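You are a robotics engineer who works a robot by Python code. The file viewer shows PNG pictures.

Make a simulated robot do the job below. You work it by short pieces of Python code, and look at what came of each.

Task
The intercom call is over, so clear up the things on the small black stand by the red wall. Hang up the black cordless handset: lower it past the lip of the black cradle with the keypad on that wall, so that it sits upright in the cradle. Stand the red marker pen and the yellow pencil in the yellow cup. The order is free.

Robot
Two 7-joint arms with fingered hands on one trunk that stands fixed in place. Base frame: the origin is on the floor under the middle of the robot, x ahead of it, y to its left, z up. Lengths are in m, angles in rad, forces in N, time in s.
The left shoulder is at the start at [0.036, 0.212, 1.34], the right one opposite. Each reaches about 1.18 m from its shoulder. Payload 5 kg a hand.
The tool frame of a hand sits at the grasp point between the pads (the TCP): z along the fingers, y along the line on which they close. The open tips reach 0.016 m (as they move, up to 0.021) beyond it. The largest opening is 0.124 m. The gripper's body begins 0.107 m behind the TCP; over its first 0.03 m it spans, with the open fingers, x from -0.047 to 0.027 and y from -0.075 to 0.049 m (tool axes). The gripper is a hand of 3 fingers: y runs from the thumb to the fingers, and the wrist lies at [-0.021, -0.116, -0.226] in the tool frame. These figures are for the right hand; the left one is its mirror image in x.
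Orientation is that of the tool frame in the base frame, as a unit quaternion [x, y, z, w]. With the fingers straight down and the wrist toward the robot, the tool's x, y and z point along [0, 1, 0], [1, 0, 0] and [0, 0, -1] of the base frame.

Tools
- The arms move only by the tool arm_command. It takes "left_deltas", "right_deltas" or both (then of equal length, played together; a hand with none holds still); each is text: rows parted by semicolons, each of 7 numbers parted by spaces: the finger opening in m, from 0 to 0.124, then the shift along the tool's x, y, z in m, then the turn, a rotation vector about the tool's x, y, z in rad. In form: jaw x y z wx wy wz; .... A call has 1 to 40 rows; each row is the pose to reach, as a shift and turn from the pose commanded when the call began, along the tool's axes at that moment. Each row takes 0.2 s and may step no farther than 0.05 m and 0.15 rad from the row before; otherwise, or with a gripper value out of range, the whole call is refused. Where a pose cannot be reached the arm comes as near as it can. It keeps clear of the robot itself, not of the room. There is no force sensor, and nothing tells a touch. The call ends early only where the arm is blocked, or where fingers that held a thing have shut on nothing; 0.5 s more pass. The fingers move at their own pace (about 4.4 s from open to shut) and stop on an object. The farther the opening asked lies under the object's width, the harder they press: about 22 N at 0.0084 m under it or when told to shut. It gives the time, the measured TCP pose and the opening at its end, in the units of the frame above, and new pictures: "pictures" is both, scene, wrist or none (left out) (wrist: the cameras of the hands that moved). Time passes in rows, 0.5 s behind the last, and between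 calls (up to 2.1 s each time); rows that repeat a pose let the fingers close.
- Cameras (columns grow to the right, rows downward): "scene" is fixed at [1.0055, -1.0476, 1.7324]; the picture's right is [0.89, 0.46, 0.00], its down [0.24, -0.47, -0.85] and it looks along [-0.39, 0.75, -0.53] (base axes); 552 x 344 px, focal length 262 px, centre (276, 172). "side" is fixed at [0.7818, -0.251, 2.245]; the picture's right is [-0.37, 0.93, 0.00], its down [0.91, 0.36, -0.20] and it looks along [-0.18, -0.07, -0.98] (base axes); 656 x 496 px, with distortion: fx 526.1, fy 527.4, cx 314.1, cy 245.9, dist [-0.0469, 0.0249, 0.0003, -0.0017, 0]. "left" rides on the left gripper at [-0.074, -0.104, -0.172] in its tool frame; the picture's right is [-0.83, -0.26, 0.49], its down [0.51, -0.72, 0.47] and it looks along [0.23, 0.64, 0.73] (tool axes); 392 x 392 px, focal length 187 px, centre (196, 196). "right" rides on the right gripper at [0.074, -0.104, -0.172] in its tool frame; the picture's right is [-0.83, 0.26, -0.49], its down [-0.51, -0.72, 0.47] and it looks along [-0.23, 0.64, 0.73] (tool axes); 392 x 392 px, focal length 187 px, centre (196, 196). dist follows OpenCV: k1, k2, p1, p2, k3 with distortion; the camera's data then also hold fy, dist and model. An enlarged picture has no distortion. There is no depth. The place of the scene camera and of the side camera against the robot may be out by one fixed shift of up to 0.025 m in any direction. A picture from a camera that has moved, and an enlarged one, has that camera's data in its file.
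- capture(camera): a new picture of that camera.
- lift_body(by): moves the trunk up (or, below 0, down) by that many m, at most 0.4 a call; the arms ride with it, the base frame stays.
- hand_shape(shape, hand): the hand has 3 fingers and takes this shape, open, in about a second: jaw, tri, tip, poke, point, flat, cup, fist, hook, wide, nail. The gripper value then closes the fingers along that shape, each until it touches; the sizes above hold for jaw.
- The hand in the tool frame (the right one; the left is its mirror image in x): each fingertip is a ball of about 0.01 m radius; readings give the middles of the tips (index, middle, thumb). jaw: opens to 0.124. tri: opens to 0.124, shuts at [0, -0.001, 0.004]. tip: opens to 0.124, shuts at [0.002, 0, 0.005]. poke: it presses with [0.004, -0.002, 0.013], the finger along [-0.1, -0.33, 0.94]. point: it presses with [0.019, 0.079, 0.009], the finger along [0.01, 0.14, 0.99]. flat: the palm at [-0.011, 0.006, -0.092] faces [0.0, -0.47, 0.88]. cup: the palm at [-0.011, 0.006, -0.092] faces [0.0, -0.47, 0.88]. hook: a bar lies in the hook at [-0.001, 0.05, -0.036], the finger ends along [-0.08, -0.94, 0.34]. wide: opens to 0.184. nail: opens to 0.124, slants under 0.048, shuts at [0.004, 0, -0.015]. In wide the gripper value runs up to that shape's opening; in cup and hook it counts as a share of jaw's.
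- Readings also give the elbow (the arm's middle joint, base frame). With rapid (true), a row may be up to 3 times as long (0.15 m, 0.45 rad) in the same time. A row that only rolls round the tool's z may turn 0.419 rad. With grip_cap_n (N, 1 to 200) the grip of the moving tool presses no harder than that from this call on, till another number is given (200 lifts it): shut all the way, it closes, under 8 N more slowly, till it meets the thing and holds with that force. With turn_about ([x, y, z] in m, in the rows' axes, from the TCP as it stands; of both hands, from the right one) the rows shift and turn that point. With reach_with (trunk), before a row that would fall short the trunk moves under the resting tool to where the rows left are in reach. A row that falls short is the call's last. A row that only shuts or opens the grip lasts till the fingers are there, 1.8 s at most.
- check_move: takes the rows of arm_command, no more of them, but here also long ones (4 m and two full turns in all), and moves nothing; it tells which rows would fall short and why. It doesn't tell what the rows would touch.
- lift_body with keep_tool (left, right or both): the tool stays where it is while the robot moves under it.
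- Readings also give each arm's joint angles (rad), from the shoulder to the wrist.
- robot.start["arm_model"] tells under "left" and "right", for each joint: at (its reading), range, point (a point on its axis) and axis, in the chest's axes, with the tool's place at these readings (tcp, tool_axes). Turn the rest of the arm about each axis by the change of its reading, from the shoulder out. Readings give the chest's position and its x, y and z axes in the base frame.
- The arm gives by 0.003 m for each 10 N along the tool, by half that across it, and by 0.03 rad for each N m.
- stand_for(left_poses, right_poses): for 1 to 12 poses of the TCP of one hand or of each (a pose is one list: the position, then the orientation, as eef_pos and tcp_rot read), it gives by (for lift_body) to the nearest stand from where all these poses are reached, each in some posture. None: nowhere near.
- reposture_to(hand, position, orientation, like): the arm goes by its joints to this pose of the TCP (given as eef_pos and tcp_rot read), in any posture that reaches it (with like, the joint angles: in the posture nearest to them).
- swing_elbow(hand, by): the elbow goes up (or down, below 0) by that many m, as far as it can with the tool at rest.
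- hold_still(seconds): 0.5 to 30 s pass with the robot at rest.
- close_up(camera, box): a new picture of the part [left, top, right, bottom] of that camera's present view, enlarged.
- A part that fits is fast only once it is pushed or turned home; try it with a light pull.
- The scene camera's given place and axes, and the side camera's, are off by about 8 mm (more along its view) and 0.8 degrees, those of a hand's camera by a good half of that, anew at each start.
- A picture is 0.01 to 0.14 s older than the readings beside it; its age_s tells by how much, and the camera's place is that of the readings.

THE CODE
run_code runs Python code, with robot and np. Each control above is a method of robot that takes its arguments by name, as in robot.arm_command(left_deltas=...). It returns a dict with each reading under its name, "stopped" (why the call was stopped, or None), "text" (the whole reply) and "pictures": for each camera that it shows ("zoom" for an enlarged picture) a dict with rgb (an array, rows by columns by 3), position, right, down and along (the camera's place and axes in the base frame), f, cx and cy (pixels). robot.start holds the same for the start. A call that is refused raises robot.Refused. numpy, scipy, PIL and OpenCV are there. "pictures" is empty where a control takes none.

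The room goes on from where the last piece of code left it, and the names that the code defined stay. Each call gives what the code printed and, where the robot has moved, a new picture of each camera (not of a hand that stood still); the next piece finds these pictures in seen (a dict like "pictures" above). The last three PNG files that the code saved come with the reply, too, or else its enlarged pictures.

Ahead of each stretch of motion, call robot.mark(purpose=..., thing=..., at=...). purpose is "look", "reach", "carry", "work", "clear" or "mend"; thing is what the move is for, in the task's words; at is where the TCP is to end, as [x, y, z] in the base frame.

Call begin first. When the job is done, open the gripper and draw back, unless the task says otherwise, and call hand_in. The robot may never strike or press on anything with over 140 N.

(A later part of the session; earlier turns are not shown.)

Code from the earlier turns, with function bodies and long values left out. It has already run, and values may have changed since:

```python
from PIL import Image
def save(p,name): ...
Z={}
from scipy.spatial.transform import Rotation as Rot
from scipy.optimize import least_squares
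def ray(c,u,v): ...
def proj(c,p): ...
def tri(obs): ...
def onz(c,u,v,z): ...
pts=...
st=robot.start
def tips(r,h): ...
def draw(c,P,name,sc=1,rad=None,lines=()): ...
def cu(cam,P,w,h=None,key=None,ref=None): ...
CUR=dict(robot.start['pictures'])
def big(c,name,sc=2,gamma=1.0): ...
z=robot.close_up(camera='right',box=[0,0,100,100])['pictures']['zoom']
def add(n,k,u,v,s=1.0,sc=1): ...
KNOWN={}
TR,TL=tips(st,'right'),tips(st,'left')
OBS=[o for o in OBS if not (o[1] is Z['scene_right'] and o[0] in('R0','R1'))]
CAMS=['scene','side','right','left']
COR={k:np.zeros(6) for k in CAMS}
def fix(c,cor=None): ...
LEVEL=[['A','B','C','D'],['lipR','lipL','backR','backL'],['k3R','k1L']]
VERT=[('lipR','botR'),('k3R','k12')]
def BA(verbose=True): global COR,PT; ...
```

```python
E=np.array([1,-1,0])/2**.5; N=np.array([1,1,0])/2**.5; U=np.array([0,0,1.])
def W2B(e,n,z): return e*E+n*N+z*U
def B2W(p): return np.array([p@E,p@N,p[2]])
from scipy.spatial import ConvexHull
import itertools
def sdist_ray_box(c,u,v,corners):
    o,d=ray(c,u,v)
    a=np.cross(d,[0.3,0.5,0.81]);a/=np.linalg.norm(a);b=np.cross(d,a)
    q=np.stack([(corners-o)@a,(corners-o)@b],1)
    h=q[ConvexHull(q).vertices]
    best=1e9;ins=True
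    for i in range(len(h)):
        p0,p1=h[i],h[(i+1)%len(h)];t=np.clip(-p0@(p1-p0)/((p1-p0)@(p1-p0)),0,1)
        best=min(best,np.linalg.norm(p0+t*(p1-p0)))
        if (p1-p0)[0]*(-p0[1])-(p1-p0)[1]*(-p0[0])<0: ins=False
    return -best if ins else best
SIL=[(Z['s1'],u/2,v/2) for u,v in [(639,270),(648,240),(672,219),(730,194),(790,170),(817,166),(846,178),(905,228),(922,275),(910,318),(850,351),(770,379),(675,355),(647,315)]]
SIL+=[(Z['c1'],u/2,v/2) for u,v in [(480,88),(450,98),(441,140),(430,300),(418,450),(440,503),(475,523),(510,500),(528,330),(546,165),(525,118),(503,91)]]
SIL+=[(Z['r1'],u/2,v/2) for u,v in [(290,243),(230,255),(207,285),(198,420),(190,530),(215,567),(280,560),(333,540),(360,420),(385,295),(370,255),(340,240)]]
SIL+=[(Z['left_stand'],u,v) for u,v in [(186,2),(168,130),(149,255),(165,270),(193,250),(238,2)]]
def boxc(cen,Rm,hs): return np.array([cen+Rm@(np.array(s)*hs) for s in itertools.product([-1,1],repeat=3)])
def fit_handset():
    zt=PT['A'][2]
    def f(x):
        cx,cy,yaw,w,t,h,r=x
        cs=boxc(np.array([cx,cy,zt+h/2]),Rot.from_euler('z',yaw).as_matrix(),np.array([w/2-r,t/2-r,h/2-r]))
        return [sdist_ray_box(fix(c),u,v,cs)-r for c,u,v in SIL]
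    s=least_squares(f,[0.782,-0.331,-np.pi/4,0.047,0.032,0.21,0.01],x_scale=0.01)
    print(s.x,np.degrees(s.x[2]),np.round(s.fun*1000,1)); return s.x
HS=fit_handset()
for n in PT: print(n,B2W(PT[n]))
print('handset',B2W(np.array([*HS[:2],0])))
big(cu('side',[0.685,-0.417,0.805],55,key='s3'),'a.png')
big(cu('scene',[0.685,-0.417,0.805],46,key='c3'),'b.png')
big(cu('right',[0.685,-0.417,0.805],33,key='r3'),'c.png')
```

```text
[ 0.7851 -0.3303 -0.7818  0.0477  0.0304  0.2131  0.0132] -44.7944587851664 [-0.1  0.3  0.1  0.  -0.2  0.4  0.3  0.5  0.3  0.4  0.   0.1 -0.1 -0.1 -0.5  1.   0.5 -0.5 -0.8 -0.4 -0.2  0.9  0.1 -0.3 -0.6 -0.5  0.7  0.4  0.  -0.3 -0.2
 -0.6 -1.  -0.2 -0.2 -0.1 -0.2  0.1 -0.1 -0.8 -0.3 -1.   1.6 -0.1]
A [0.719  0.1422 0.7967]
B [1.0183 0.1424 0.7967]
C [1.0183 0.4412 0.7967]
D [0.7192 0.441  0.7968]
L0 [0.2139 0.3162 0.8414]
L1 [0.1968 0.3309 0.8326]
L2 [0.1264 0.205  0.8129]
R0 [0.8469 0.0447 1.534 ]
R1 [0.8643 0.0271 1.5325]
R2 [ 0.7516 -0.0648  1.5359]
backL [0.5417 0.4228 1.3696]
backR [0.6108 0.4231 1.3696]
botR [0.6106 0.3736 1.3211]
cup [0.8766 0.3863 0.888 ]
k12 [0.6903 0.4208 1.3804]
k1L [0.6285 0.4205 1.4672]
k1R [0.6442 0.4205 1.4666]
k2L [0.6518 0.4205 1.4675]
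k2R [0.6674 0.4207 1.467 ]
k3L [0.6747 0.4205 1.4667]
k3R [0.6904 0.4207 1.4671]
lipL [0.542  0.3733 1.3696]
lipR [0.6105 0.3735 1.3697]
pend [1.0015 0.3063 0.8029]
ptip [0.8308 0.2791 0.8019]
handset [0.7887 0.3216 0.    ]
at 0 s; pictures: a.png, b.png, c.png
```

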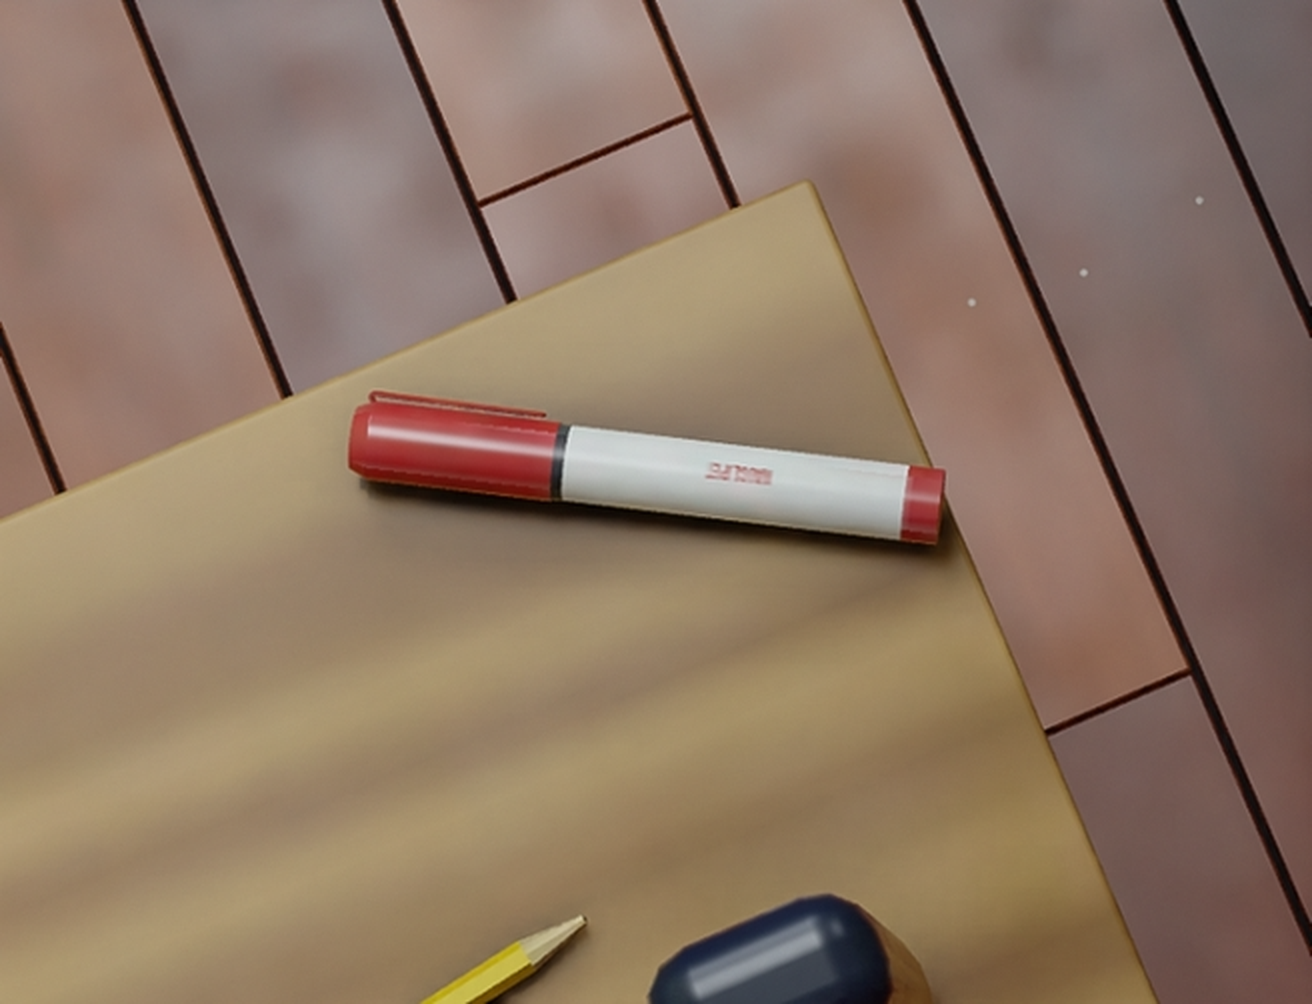

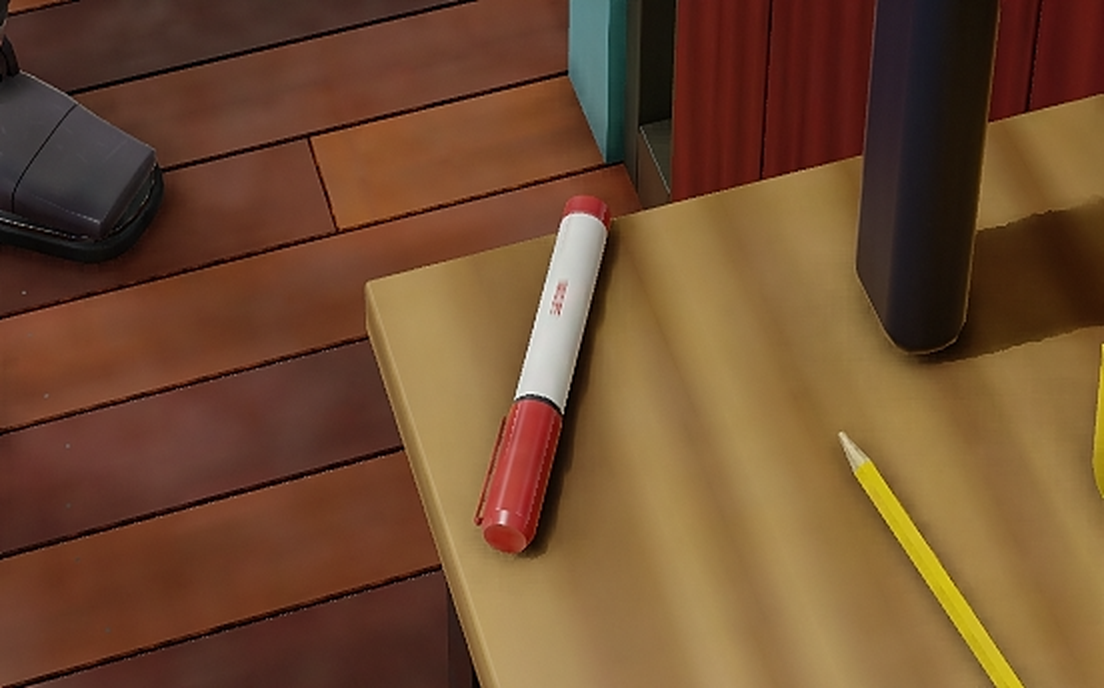

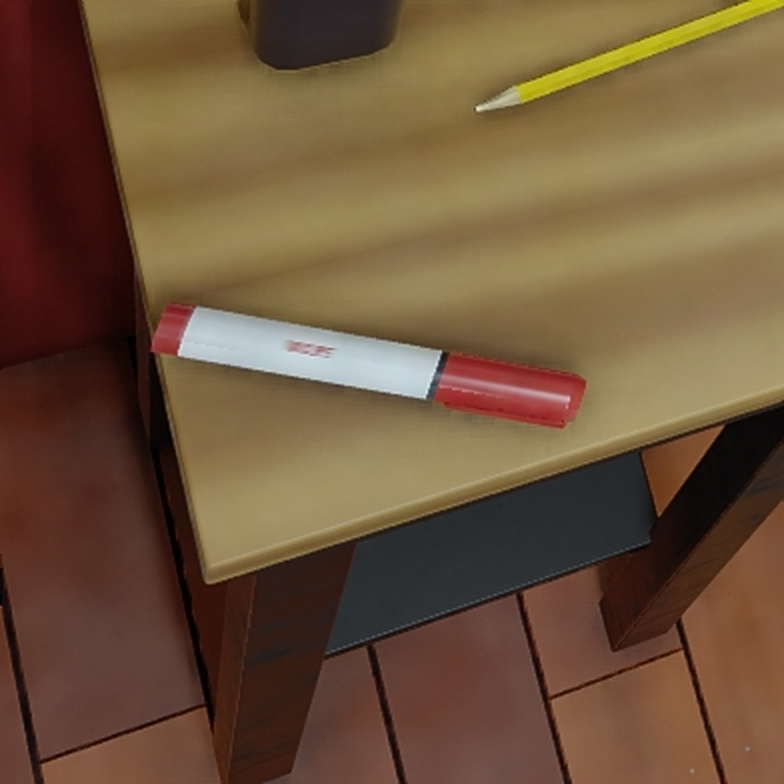

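```python
for n,k,u,v in [('A','s3',809,180),('A','c3',366,283),('A','r3',205,575),('mtxt','s3',740,474),('mtxt','c3',559,297),('mtxt','r3',310,349),('mcap','s3',351,438),('mcap','c3',506,537)]: add(n,k,u,v,1.0,2)
BA(False); print(PT['mtxt'],PT['mcap'],PT['A'])
print('marker',onz(fix(Z['s3']),351/2,438/2,0.806),onz(fix(Z['s3']),941/2,507/2,0.806))
sc0,si0=fix(CUR['scene']),fix(CUR['side'])
print('blue corner',tri([(sc0,164,236),(si0,346,98)]))
print('bottle neck',tri([(sc0,72,245),(si0,249,3)]))
from scipy.spatial.transform import Slerp, RotationSpline
from scipy.interpolate import CubicSpline, PchipInterpolator
CMD={'p':np.array(st['right_eef_pos']),'R':Rot.from_quat(st['right_tcp_rot'])}
def frame(x=None,y=None,z=None):
    if x is None: x=np.cross(y,z)
    if y is None: y=np.cross(z,x)
    if z is None: z=np.cross(x,y)
    return Rot.from_matrix(np.stack([np.array(a)/np.linalg.norm(a) for a in (x,y,z)],1))
def rows(poses):
    out=[]
    for g,p,Rr in poses:
        d=CMD['R'].inv().apply(p-CMD['p']); w=(CMD['R'].inv()*Rr).as_rotvec()
        out.append(' '.join('%.5f'%a for a in [g,*d,*w]))
    return '; '.join(out)
def steps(poses):
    pp,pr=CMD['p'],CMD['R'];o=[]
    for g,p,Rr in poses:
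        o.append((np.linalg.norm(p-pp),(pr.inv()*Rr).magnitude()));pp,pr=p,Rr
    return np.array(o)
def report(r):
    global LAST
    LAST=r
    p=np.array(r['right_eef_pos']);Rr=Rot.from_quat(r['right_tcp_rot'])
    print('t',r['t'],'stopped',r['stopped'],'\n pos',p,'wall',B2W(p),'err',p-CMD['p'],'rot err',(CMD['R'].inv()*Rr).as_rotvec(),'\n gap',r['right_finger_gap'],r['right_fingertips'],'\n q',r['right_joint angles'],'elbow',r['right_elbow'],'chest',r['chest position'])
def go(poses,**kw):
    r=robot.arm_command(right_deltas=rows(poses),**kw)
    CMD['p'],CMD['R']=np.array(poses[-1][1]),poses[-1][2]
    report(r)
    if r['stopped']: print(r['text'])
    return r
def ease(n,a=0.25,b=0.3):
    t=(np.arange(n)+0.5)/n
    v=np.minimum(1,np.minimum(t/a if a else 1,(1-t)/b if b else 1)); s=np.cumsum(v); return s/s[-1]
def bez(ctrl,s):
    from math import comb
    ctrl=np.array(ctrl);k=len(ctrl)-1;t=np.linspace(0,1,400)
    B=sum(comb(k,i)*(t**i*(1-t)**(k-i))[:,None]*ctrl[i] for i in range(k+1))
    l=np.r_[0,np.cumsum(np.linalg.norm(np.diff(B,axis=0),axis=1))]
    return np.stack([np.interp(np.asarray(s)*l[-1],l,B[:,j]) for j in range(3)],-1)
def path(ctrl,R1,g0,g1,n,r0=0,r1=1,a=0.25,b=0.3,p0=None,R0=None):
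    s=ease(n,a,b);P=bez([CMD['p'] if p0 is None else p0]+list(ctrl),s)
    sl=Slerp([0,1],Rot.concatenate([CMD['R'] if R0 is None else R0,R1]))
    return [(g0+(g1-g0)*min(1,si*1.2),P[i],sl(np.clip((si-r0)/(r1-r0),0,1))) for i,si in enumerate(s)]
RH=frame(x=U,z=N)
pre=W2B(0.7887,0.255,0.94)
PA=path([W2B(0.80,0.08,1.2),W2B(0.7887,0.12,0.95),pre],RH,0.124,0.085,24,r1=0.85)
print(steps(PA).max(0))
r=robot.check_move(right_deltas=rows(PA));print(r['text'])
full=[PA[8],PA[16],PA[-1],(0.085,W2B(0.7887,0.317,0.94),RH),(0.04,W2B(0.7887,0.30,1.1),RH),(0.04,W2B(0.576,0.32,1.53),RH),(0.04,W2B(0.576,0.395,1.54),RH),(0.04,W2B(0.576,0.395,1.468),RH)]
r=robot.check_move(right_deltas=rows(full));print(r)
```

```text
[ 0.6797 -0.3951  0.8161] [ 0.7045 -0.4815  0.8087] [ 0.6086 -0.4083  0.7968]
marker [ 0.7044 -0.482   0.806 ] [ 0.6688 -0.3505  0.806 ]
blue corner (array([ 0.0422, -0.4402,  0.7393]), [[-0.1, -0.0], [0.0, 0.3]])
bottle neck (array([-0.0227, -0.7663,  0.9489]), [[1.3, 0.3], [-0.6, -1.6]])
[0.0393 0.1161]
every row is in reach
right fingertips at the last pose, as now bent (base frame): [[0.791, -0.425, 0.949], [0.792, -0.425, 0.924], [0.688, -0.325, 0.94]]
{'stopped': None, 'text': 'every row is in reach\nright fingertips at the last pose, as now bent (base frame): [[0.74, -0.175, 1.477], [0.741, -0.175, 1.452], [0.637, -0.076, 1.468]]', 'every row is in reach': '', 'right fingertips at the last pose, as now bent (base frame)': [[0.74, -0.175, 1.477], [0.741, -0.175, 1.452], [0.637, -0.076, 1.468]], 'pictures': {}}
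at 0 s; pictures: scene, side
```

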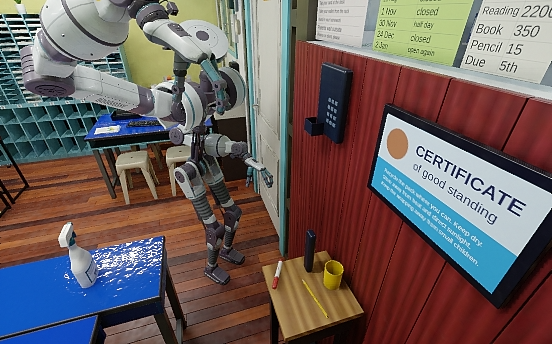

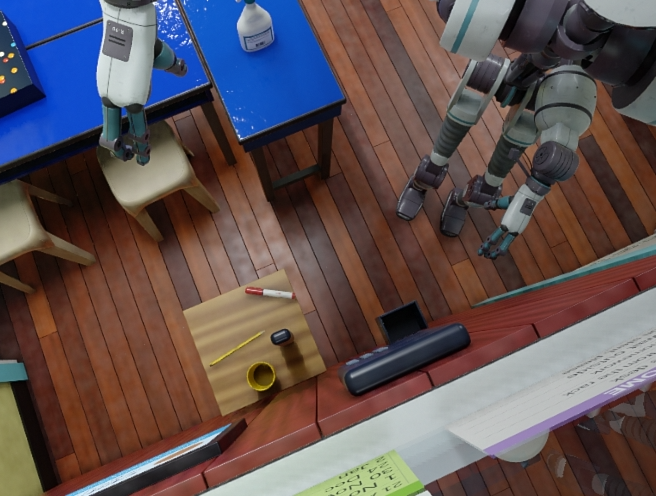

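```python
robot.mark(purpose='reach',thing='black cordless handset',at=W2B(0.7887,0.317,0.94).tolist())
r=go(PA)
```

```text
t 5.5 stopped None 
 pos [ 0.7376 -0.3783  0.94  ] wall [0.7891 0.2541 0.94  ] err [-0.0004 -0.0009  0.    ] rot err [0.0014 0.0037 0.0015] 
 gap 0.0851 [[0.0074, 0.0516, 0.0056], [-0.0151, 0.0521, 0.0048], [0.0002, -0.0529, 0.0025]] 
 q [0.283, 0.215, 0.314, 1.676, 1.405, -0.461, 0.412] elbow [0.0751, -0.3243, 0.8732] chest [0.0163, 0.0, 1.3451]
at 6 s; pictures: scene, right, side
```

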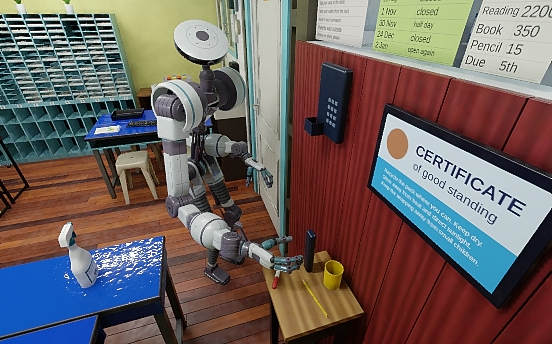

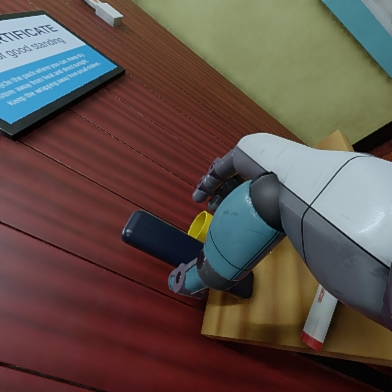

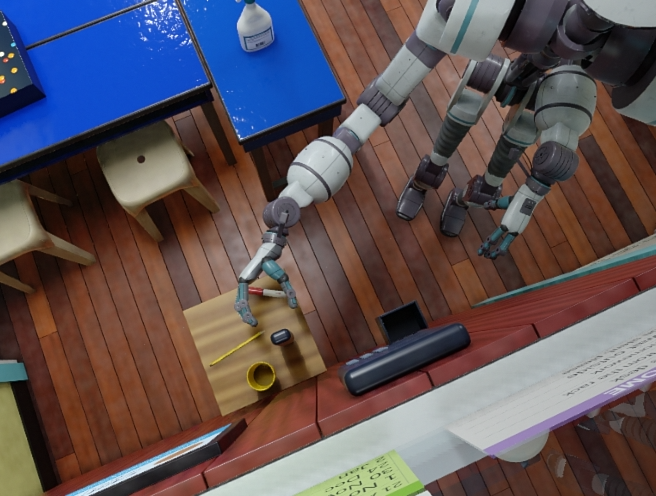

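```python
def upd():
    for k,v in seen.items():
        if k in CAMS: v['cam']=k; CUR[k]=v
upd()
T=tips(LAST,'right')
def boxl(cen,Rm,hs):
    cs=boxc(cen,Rm,hs); return [(cs[i],cs[j]) for i in range(8) for j in range(i+1,8) if bin(i^j).count('1')==1]
HL=boxl(np.array([*HS[:2],PT['A'][2]+HS[5]/2]),Rot.from_euler('z',HS[2]).as_matrix(),HS[3:6]/2)
TLn=[(PT[a],PT[b]) for a,b in['AB','BC','CD','DA']]
draw(fix(cu('side',CMD['p'],55,key='s4')),T,'a.png',2,0.01,HL)
draw(fix(cu('scene',CMD['p'],46,key='c4')),T,'b.png',2,0.01,HL)
draw(fix(CUR['right']),T,'c.png',3,0.01,HL+TLn); Z['r4']=CUR['right']
print(proj(fix(Z['s4']),T)*2,proj(fix(Z['c4']),T)*2)
```

```text
[[413.5625 583.0389]
 [423.045  586.8851]
 [881.2975 370.0752]] [[620.3825 469.4612]
 [615.0849 520.6106]
 [493.8834 247.1903]]
at 6 s; pictures: a.png, b.png, c.png
```

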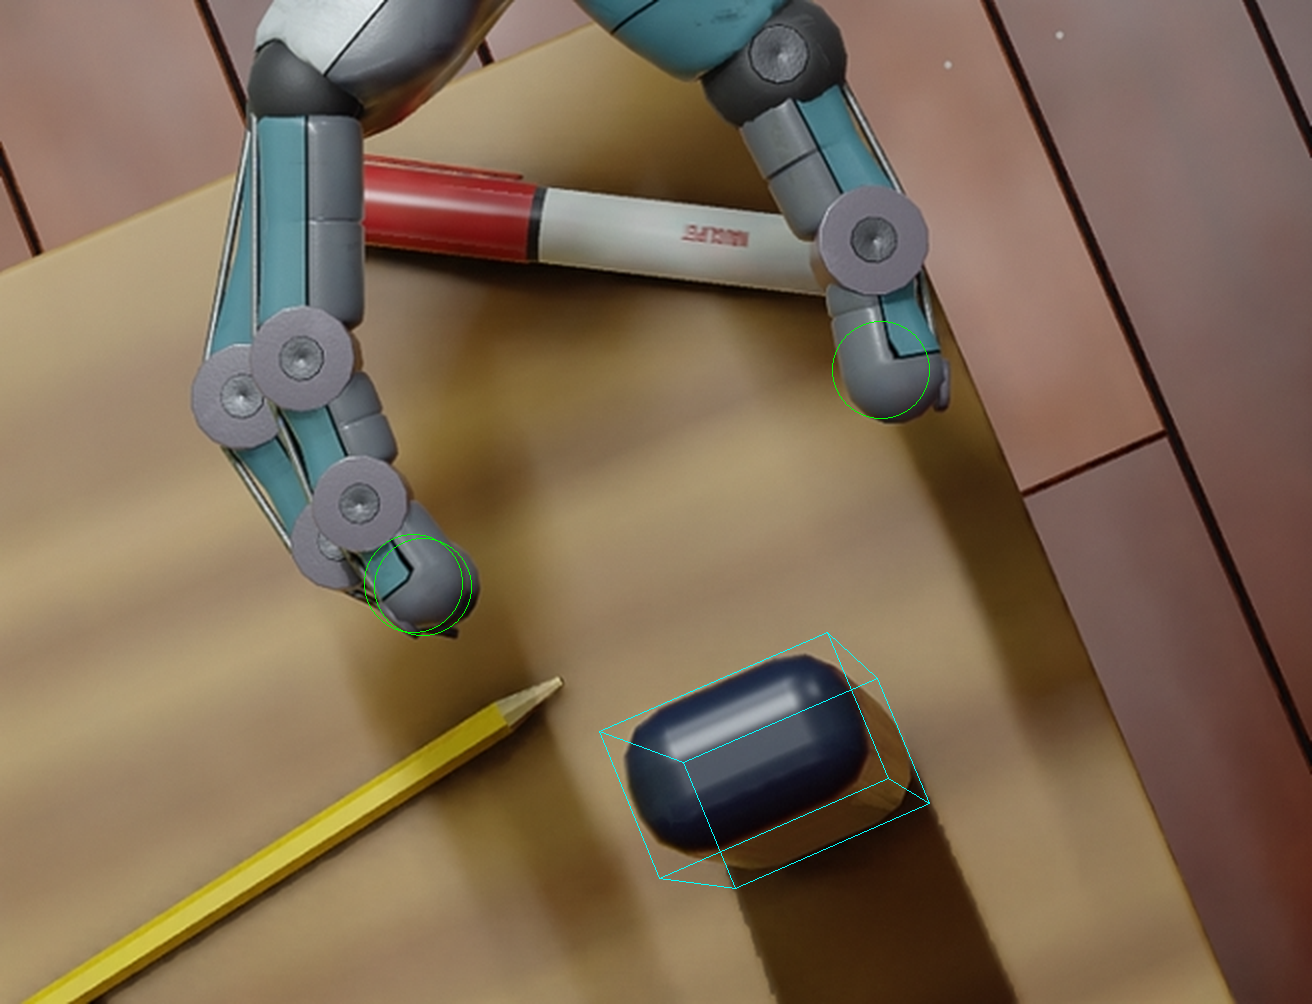

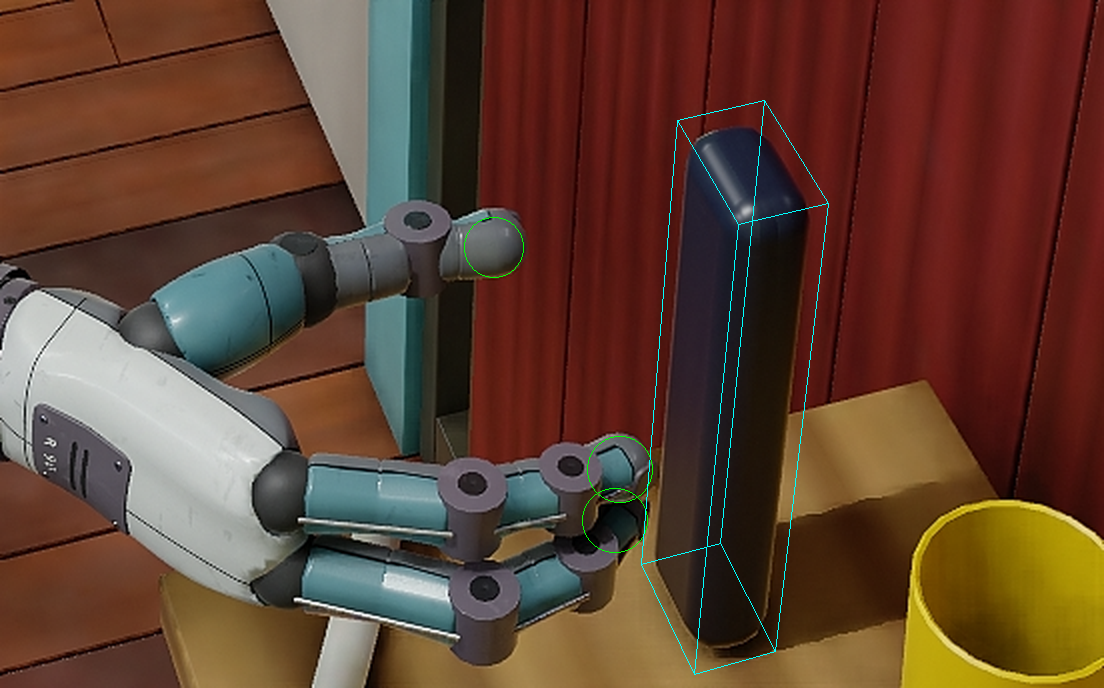

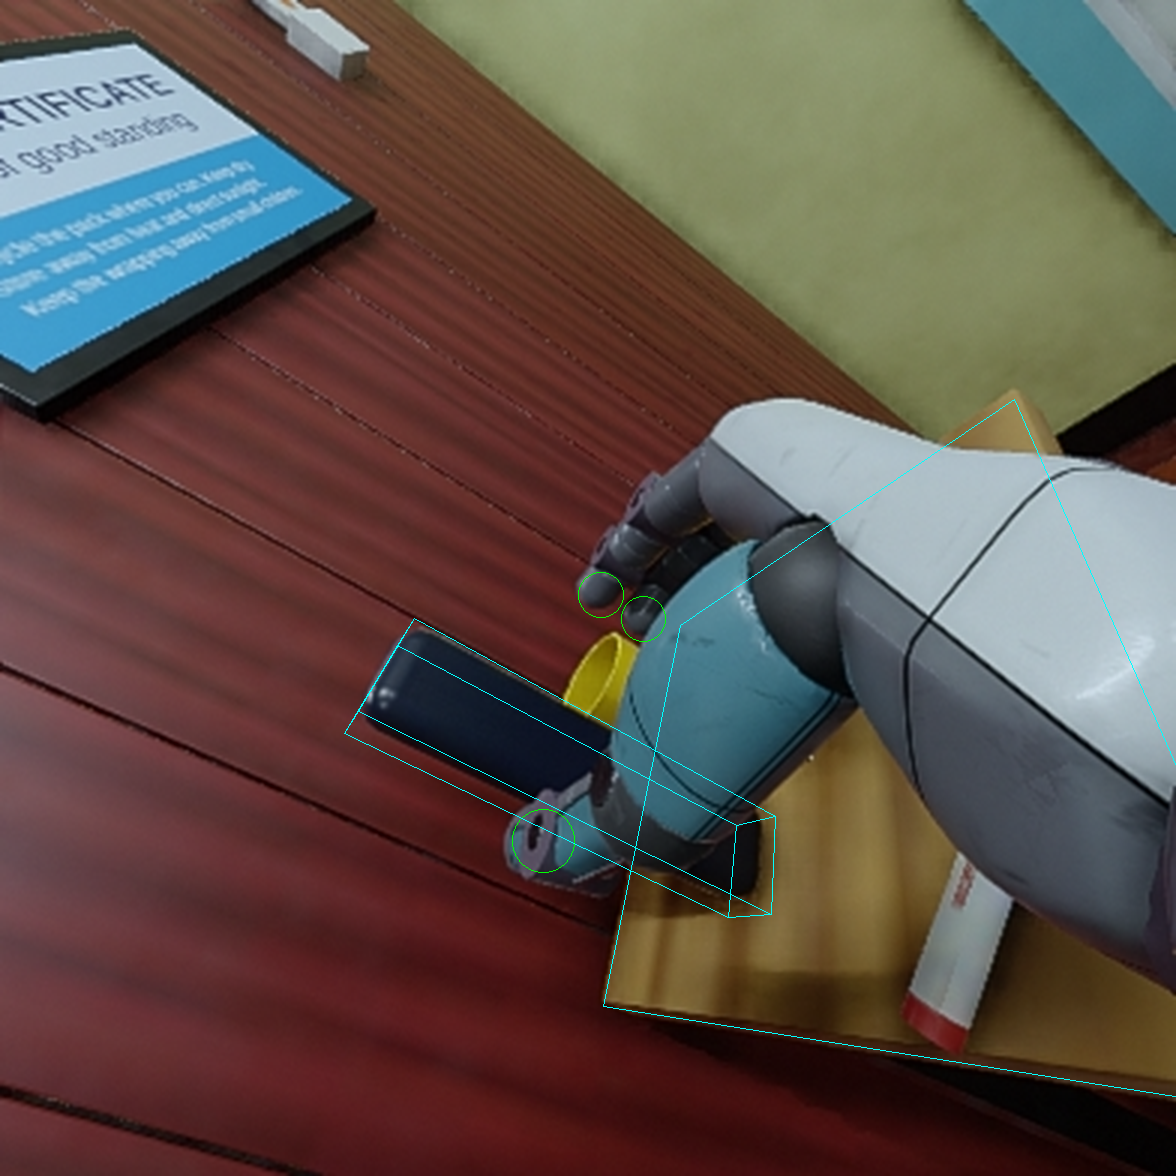

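```python
for i in range(3): KNOWN['Ra%d'%i]=(T[i],0.0008)
for n,k,u,v in [('Ra0','s4',429,583),('Ra2','s4',889,372),('Ra0','c4',618,465),('Ra2','c4',494,247)]: add(n,k,u,v,1.5,2)
for n,u,v in [('D',603,1005),('B',1015,389),('Ra0',598,590),('Ra1',643,616)]: add(n,'r4',u,v,0.6,3)
BA(False); HS=fit_handset()
for n in ['A','B','C','D','lipL','lipR','backL','backR','cup','ptip','pend']: print(n,B2W(PT[n]))
hc=B2W(np.array([*HS[:2],0]));print(hc,COR)
G=W2B(hc[0]+0.0003,hc[1]-0.0035,0.94)
assert np.linalg.norm(G-W2B(0.7887,0.317,0.94))<0.005
P=path([G],RH,0.085,0.066,5)
r=go(P+[(0.036,G,RH),(0.036,G,RH)])
```

```text
[ 0.7852 -0.3324 -0.784   0.0479  0.0306  0.2129  0.0137] -44.92173783342374 [ 0.   0.5  0.2  0.  -0.1  0.4  0.3  0.6  0.5  0.6 -0.   0.1 -0.  -0.1 -0.5  1.2  0.6 -0.4 -0.6 -0.4 -0.4  0.8 -0.1 -0.4 -0.7 -0.5  0.6  0.3 -0.2 -0.5 -0.4
 -0.8 -1.3 -0.3 -0.2  0.  -0.   0.2  0.1 -0.6 -0.2 -1.   1.5 -0.4]
A [0.7206 0.1411 0.798 ]
B [1.019  0.1412 0.7981]
C [1.0191 0.4394 0.7981]
D [0.7208 0.4395 0.7981]
lipL [0.5445 0.3717 1.369 ]
lipR [0.6129 0.3718 1.3691]
backL [0.5443 0.4212 1.369 ]
backR [0.6133 0.4213 1.369 ]
cup [0.8779 0.3845 0.8894]
ptip [0.832  0.2778 0.8036]
pend [1.0023 0.3047 0.8049]
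[0.7903 0.3202 0.    ] {'scene': array([ 0.0022,  0.0054,  0.0161,  0.0069, -0.0017, -0.0036]), 'side': array([ 0.0042,  0.0106,  0.0088,  0.0015, -0.0037, -0.0038]), 'right': array([ 0.0024,  0.0026,  0.0006, -0.0028,  0.0039, -0.0013]), 'left': array([ 0.0015, -0.0008, -0.0021,  0.0019,  0.003 ,  0.0005])}
t 8.3 stopped None 
 pos [ 0.7825 -0.3345  0.9405] wall [0.7898 0.3168 0.9405] err [-0.0004  0.0006  0.0005] rot err [0.0014 0.0037 0.0015] 
 gap 0.0426 [[0.0086, 0.0311, 0.005], [-0.0154, 0.0309, 0.0046], [0.0003, -0.0303, 0.0023]] 
 q [0.351, 0.243, 0.178, 1.613, 1.325, -0.347, 0.499] elbow [0.1084, -0.3325, 0.8825] chest [0.0159, -0.0001, 1.3458]
at 8 s; pictures: scene, right, side
```

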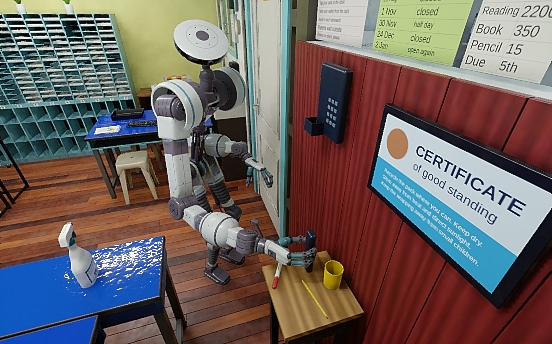

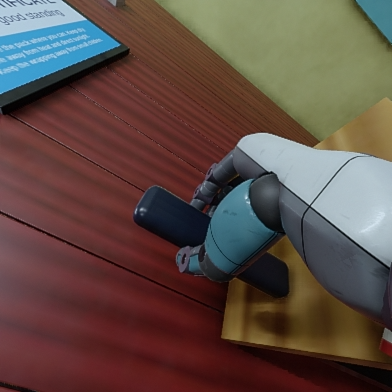

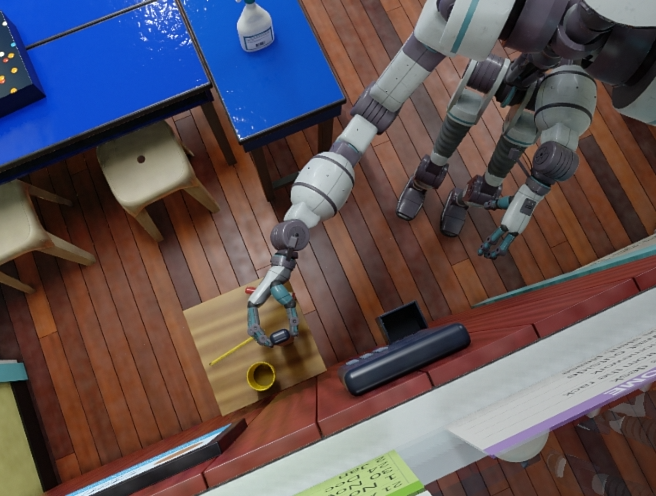

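```python
upd();T=tips(LAST,'right')
HL=boxl(np.array([*HS[:2],PT['A'][2]+HS[5]/2]),Rot.from_euler('z',HS[2]).as_matrix(),HS[3:6]/2)
draw(fix(cu('side',CMD['p'],55,key='s5')),T,'a.png',2,0.01,HL)
draw(fix(cu('scene',CMD['p']-[0,0,.03],46,key='c5')),T,'b.png',2,0.01,HL)
draw(fix(cu('right',CMD['p'],100,key='r5')),T,'c.png',2,0.01,HL)
```

```text
at 8 s; pictures: a.png, b.png, c.png
```

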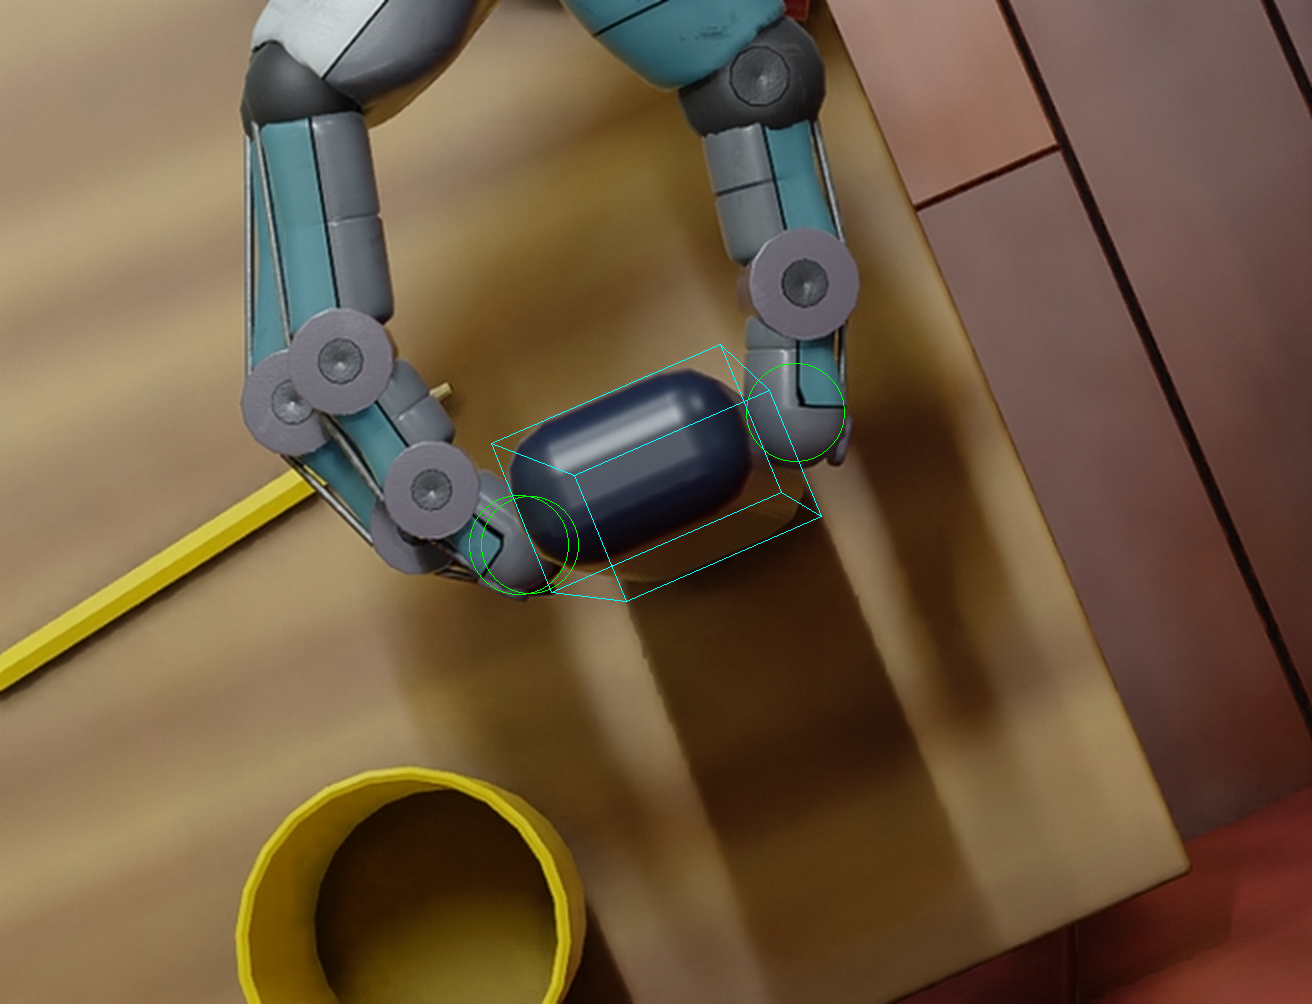

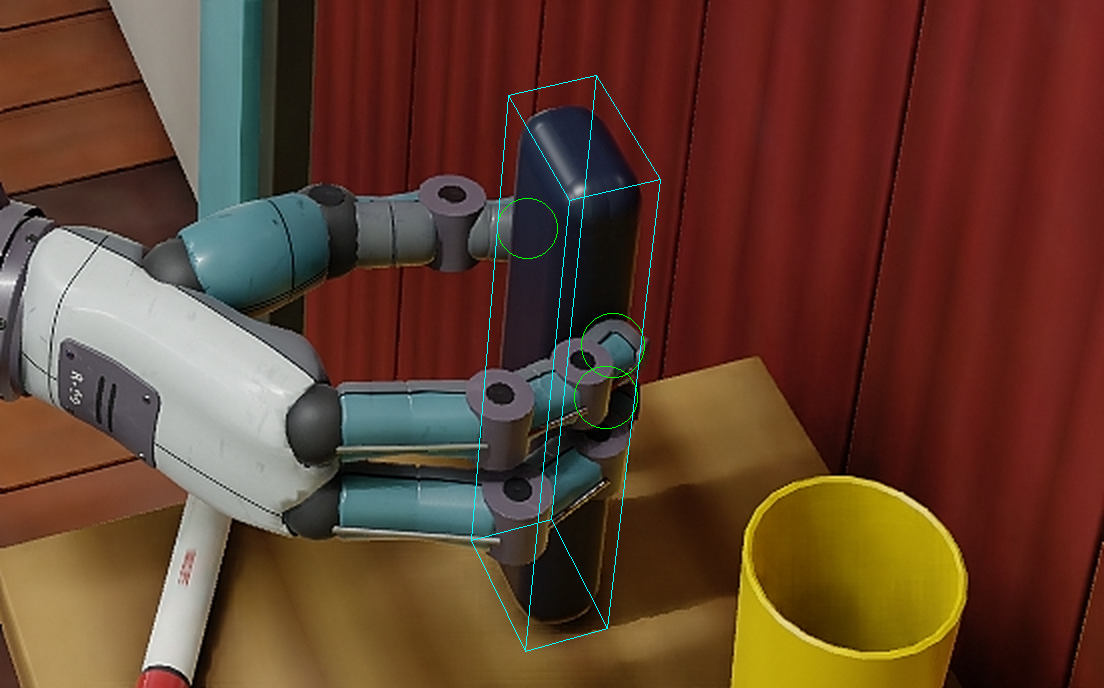

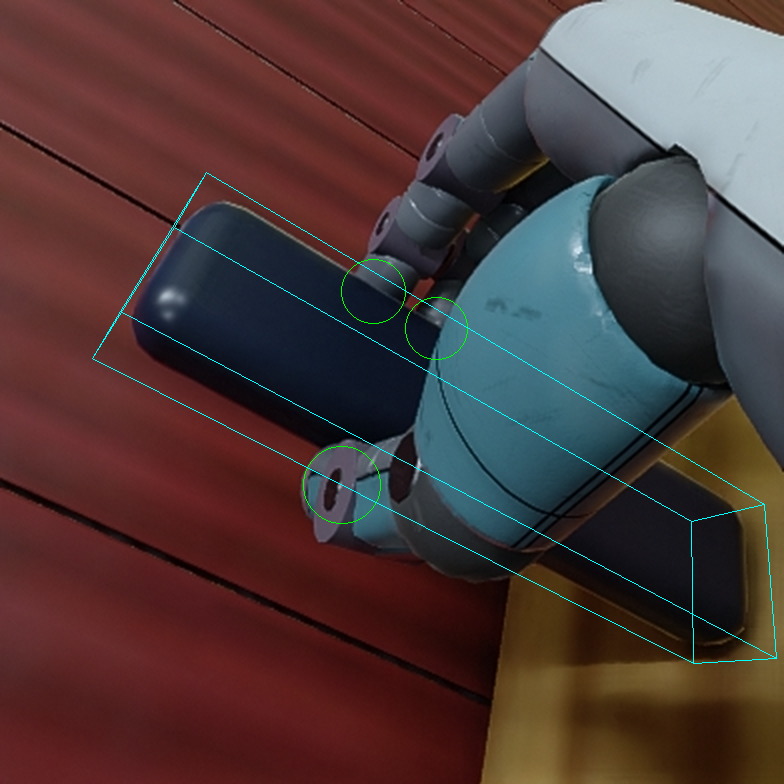

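```python
Rg=Rot.from_quat(LAST['right_tcp_rot']);pg=np.array(LAST['right_eef_pos'])
Hc_t=Rg.inv().apply(np.array([*HS[:2],PT['A'][2]+HS[5]/2])-pg); HR_t=Rg.inv()*Rot.from_euler('z',HS[2])
over=W2B(0.5787,0.394,1.533)
P=path([W2B(0.79,0.31,1.2),W2B(0.62,0.27,1.40),W2B(0.5787,0.26,1.56),W2B(0.5787,0.36,1.565),over],RH,0.036,0.036,26)
print(steps(P).max(0))
cl=[]
for g,p,_ in P:
    w=B2W(p); cl.append(max(0.372-(w[1]+0.019),w[2]-0.1424-1.369))
print(np.round(cl,3))
c=robot.check_move(right_deltas=rows(P));print(c['text'])
assert min(cl)>0.018 and 'every row' in c['text']
robot.mark(purpose='carry',thing='black cordless handset',at=W2B(0.5787,0.395,1.468).tolist())
r=go(P)
```

```text
[0.0377 0.    ]
[0.036 0.037 0.037 0.038 0.039 0.041 0.044 0.046 0.049 0.052 0.055 0.058 0.06  0.062 0.063 0.063 0.061 0.056 0.047 0.034 0.028 0.034 0.032 0.027 0.023 0.022]
every row is in reach
right fingertips at the last pose, as now bent (base frame): [[0.713, -0.149, 1.542], [0.713, -0.149, 1.518], [0.668, -0.107, 1.533]]
t 13.8 stopped None 
 pos [ 0.6879 -0.1307  1.533 ] wall [0.5788 0.394  1.533 ] err [ 0.0001 -0.0001  0.    ] rot err [0.0027 0.0005 0.0013] 
 gap 0.042 [[0.0085, 0.031, 0.0059], [-0.0158, 0.0315, 0.0055], [-0.0009, -0.0319, 0.0027]] 
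 q [1.185, 0.22, -0.129, 2.292, 0.23, -1.574, 1.817] elbow [0.43, -0.3141, 1.0805] chest [0.0166, 0.0, 1.345]
at 14 s; pictures: scene, right, side
```

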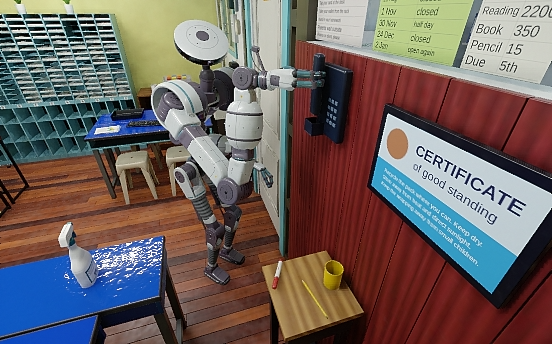

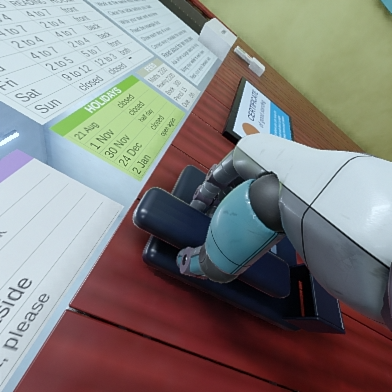

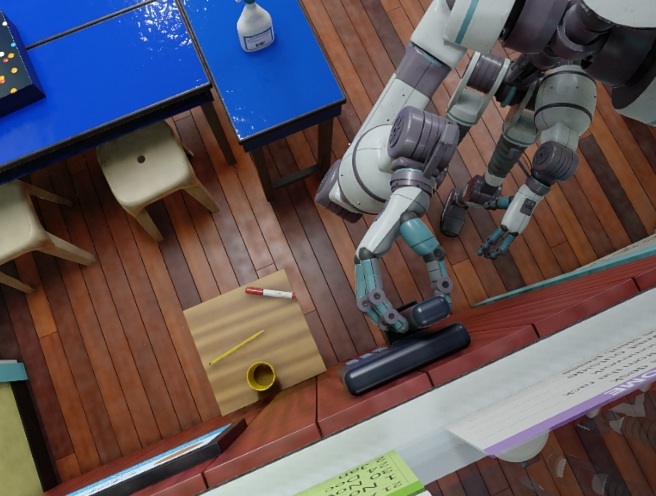

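```python
upd();T=tips(LAST,'right')
def held():
    Rg=Rot.from_quat(LAST['right_tcp_rot']);pg=np.array(LAST['right_eef_pos'])
    return boxl(pg+Rg.apply(Hc_t),(Rg*HR_t).as_matrix(),HS[3:6]/2)
PL=[(PT[a],PT[b]) for a,b in [('lipL','lipR'),('lipR','backR'),('backR','backL'),('backL','lipL'),('lipR','botR')]]
def gam(c,g=0.6):
    d=dict(c);d['rgb']=(255*(c['rgb']/255.)**g).astype(np.uint8);return d
draw(gam(fix(cu('side',CMD['p']-[0,0,.03],55,key='s6'))),T,'a.png',2,0.01,held()+PL)
draw(gam(fix(cu('scene',CMD['p']-[0,0,.07],70,key='c6'))),T,'b.png',2,0.01,held()+PL)
draw(gam(fix(cu('right',CMD['p']-[0,0,.16],60,key='r6'))),T,'c.png',2,0.01,held()+PL)
```

```text
at 14 s; pictures: a.png, b.png, c.png
```

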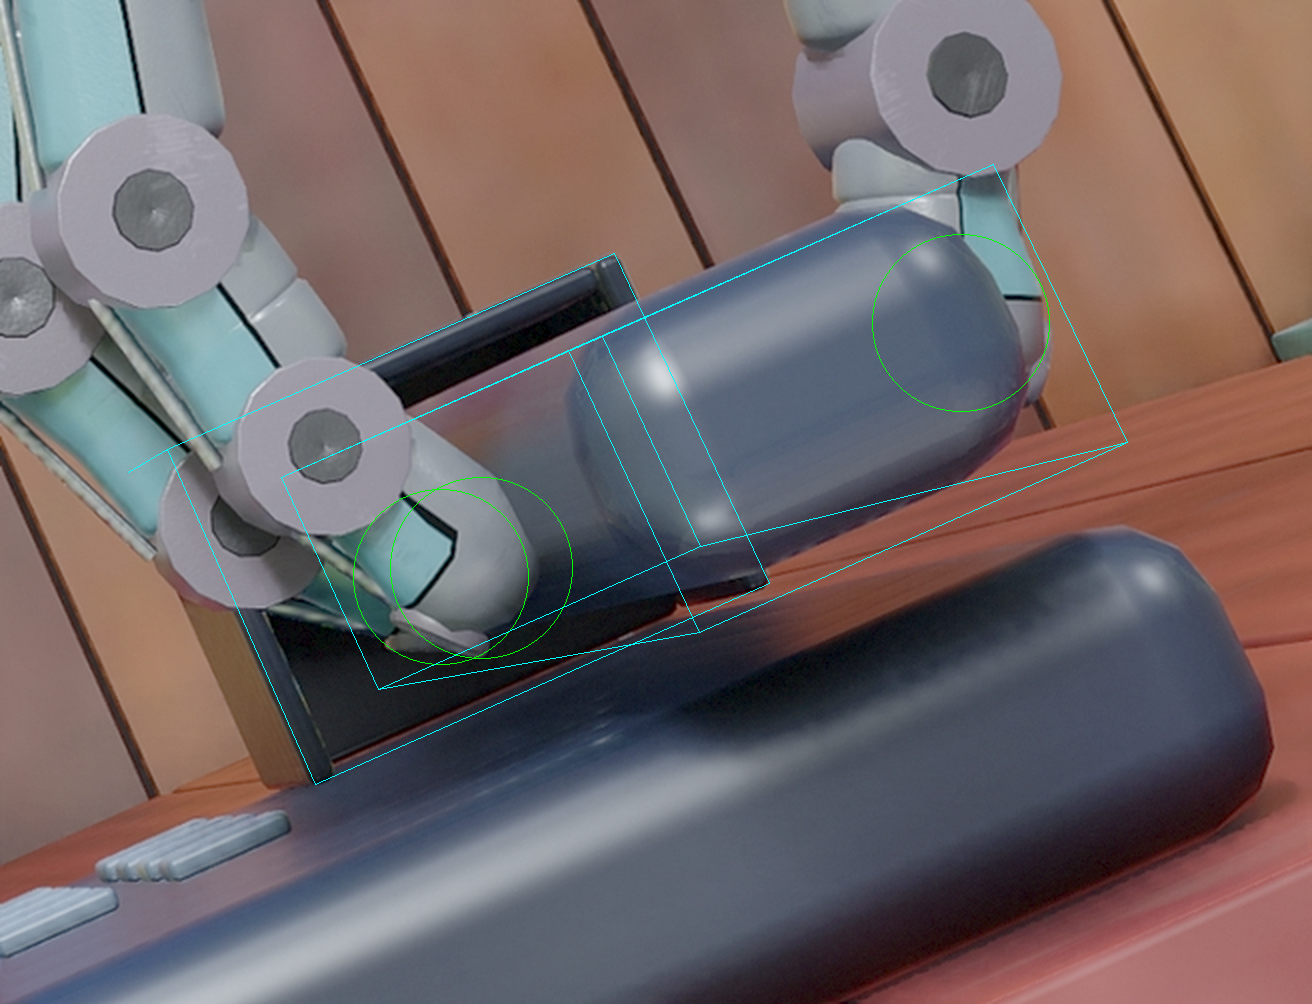

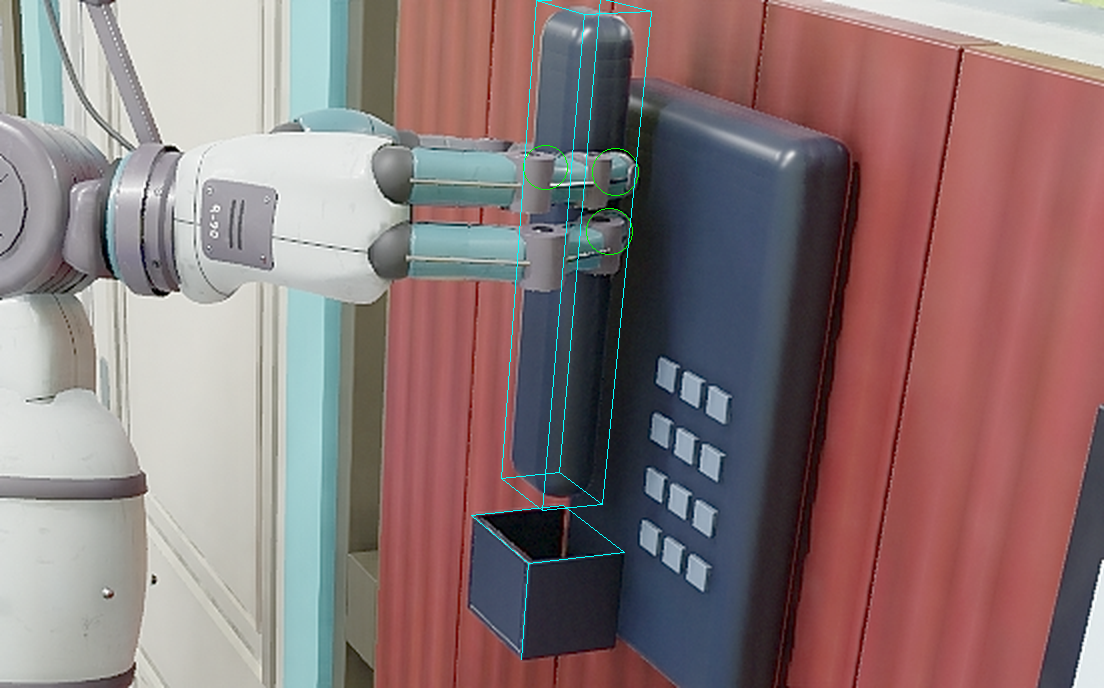

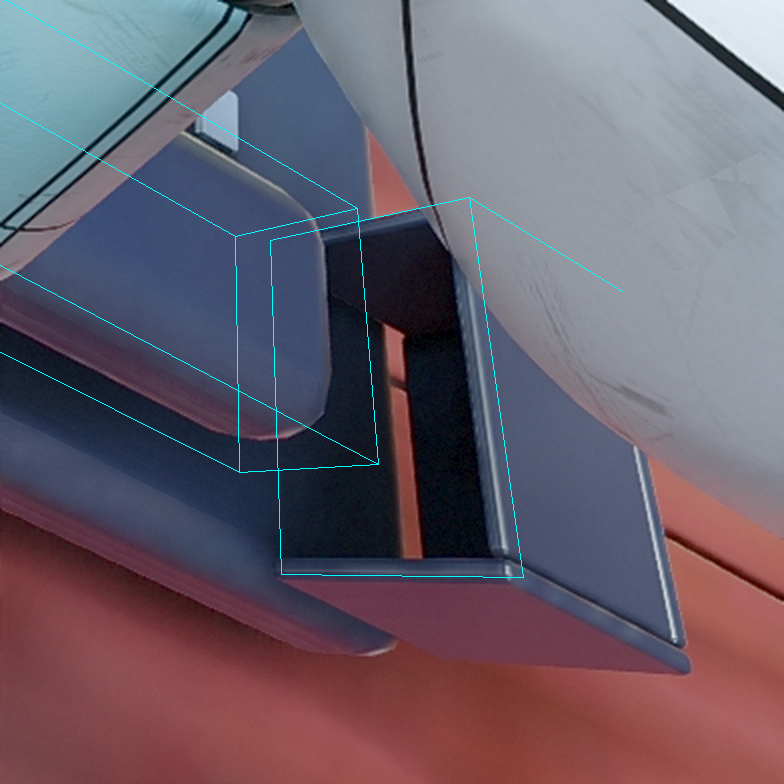

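```python
seat=W2B(0.5787,0.3955,1.4663)
P=path([W2B(0.5787,0.3955,1.52),seat],RH,0.036,0.036,8,b=0.5)
robot.mark(purpose='carry',thing='black cordless handset',at=seat.tolist())
r=go(P,pictures='wrist')
CUR['right']=r['pictures']['right'];CUR['right']['cam']='right'
T=tips(LAST,'right')
draw(gam(fix(cu('side',CMD['p']-[0,0,.03],55,key='s7'))),T,'a.png',2,0.01,held()+PL)
draw(gam(fix(cu('scene',CMD['p']-[0,0,.04],60,key='c7'))),T,'b.png',2,0.01,held()+PL)
draw(gam(fix(cu('right',CMD['p'],100,key='r7'))),T,'c.png',2,0.01,held()+PL)
```

```text
t 15.6 stopped None 
 pos [ 0.6904 -0.1286  1.466 ] wall [0.5791 0.3973 1.466 ] err [ 0.0015  0.0009 -0.0003] rot err [0.0014 0.0037 0.0015] 
 gap 0.0422 [[0.0085, 0.031, 0.0059], [-0.0158, 0.0315, 0.0055], [-0.0009, -0.0319, 0.0027]] 
 q [1.016, 0.227, -0.133, 2.34, 0.192, -1.459, 1.812] elbow [0.3801, -0.3164, 1.0216] chest [0.016, -0.0001, 1.3458]
at 16 s; pictures: scene, right, side, a.png, b.png, c.png
```

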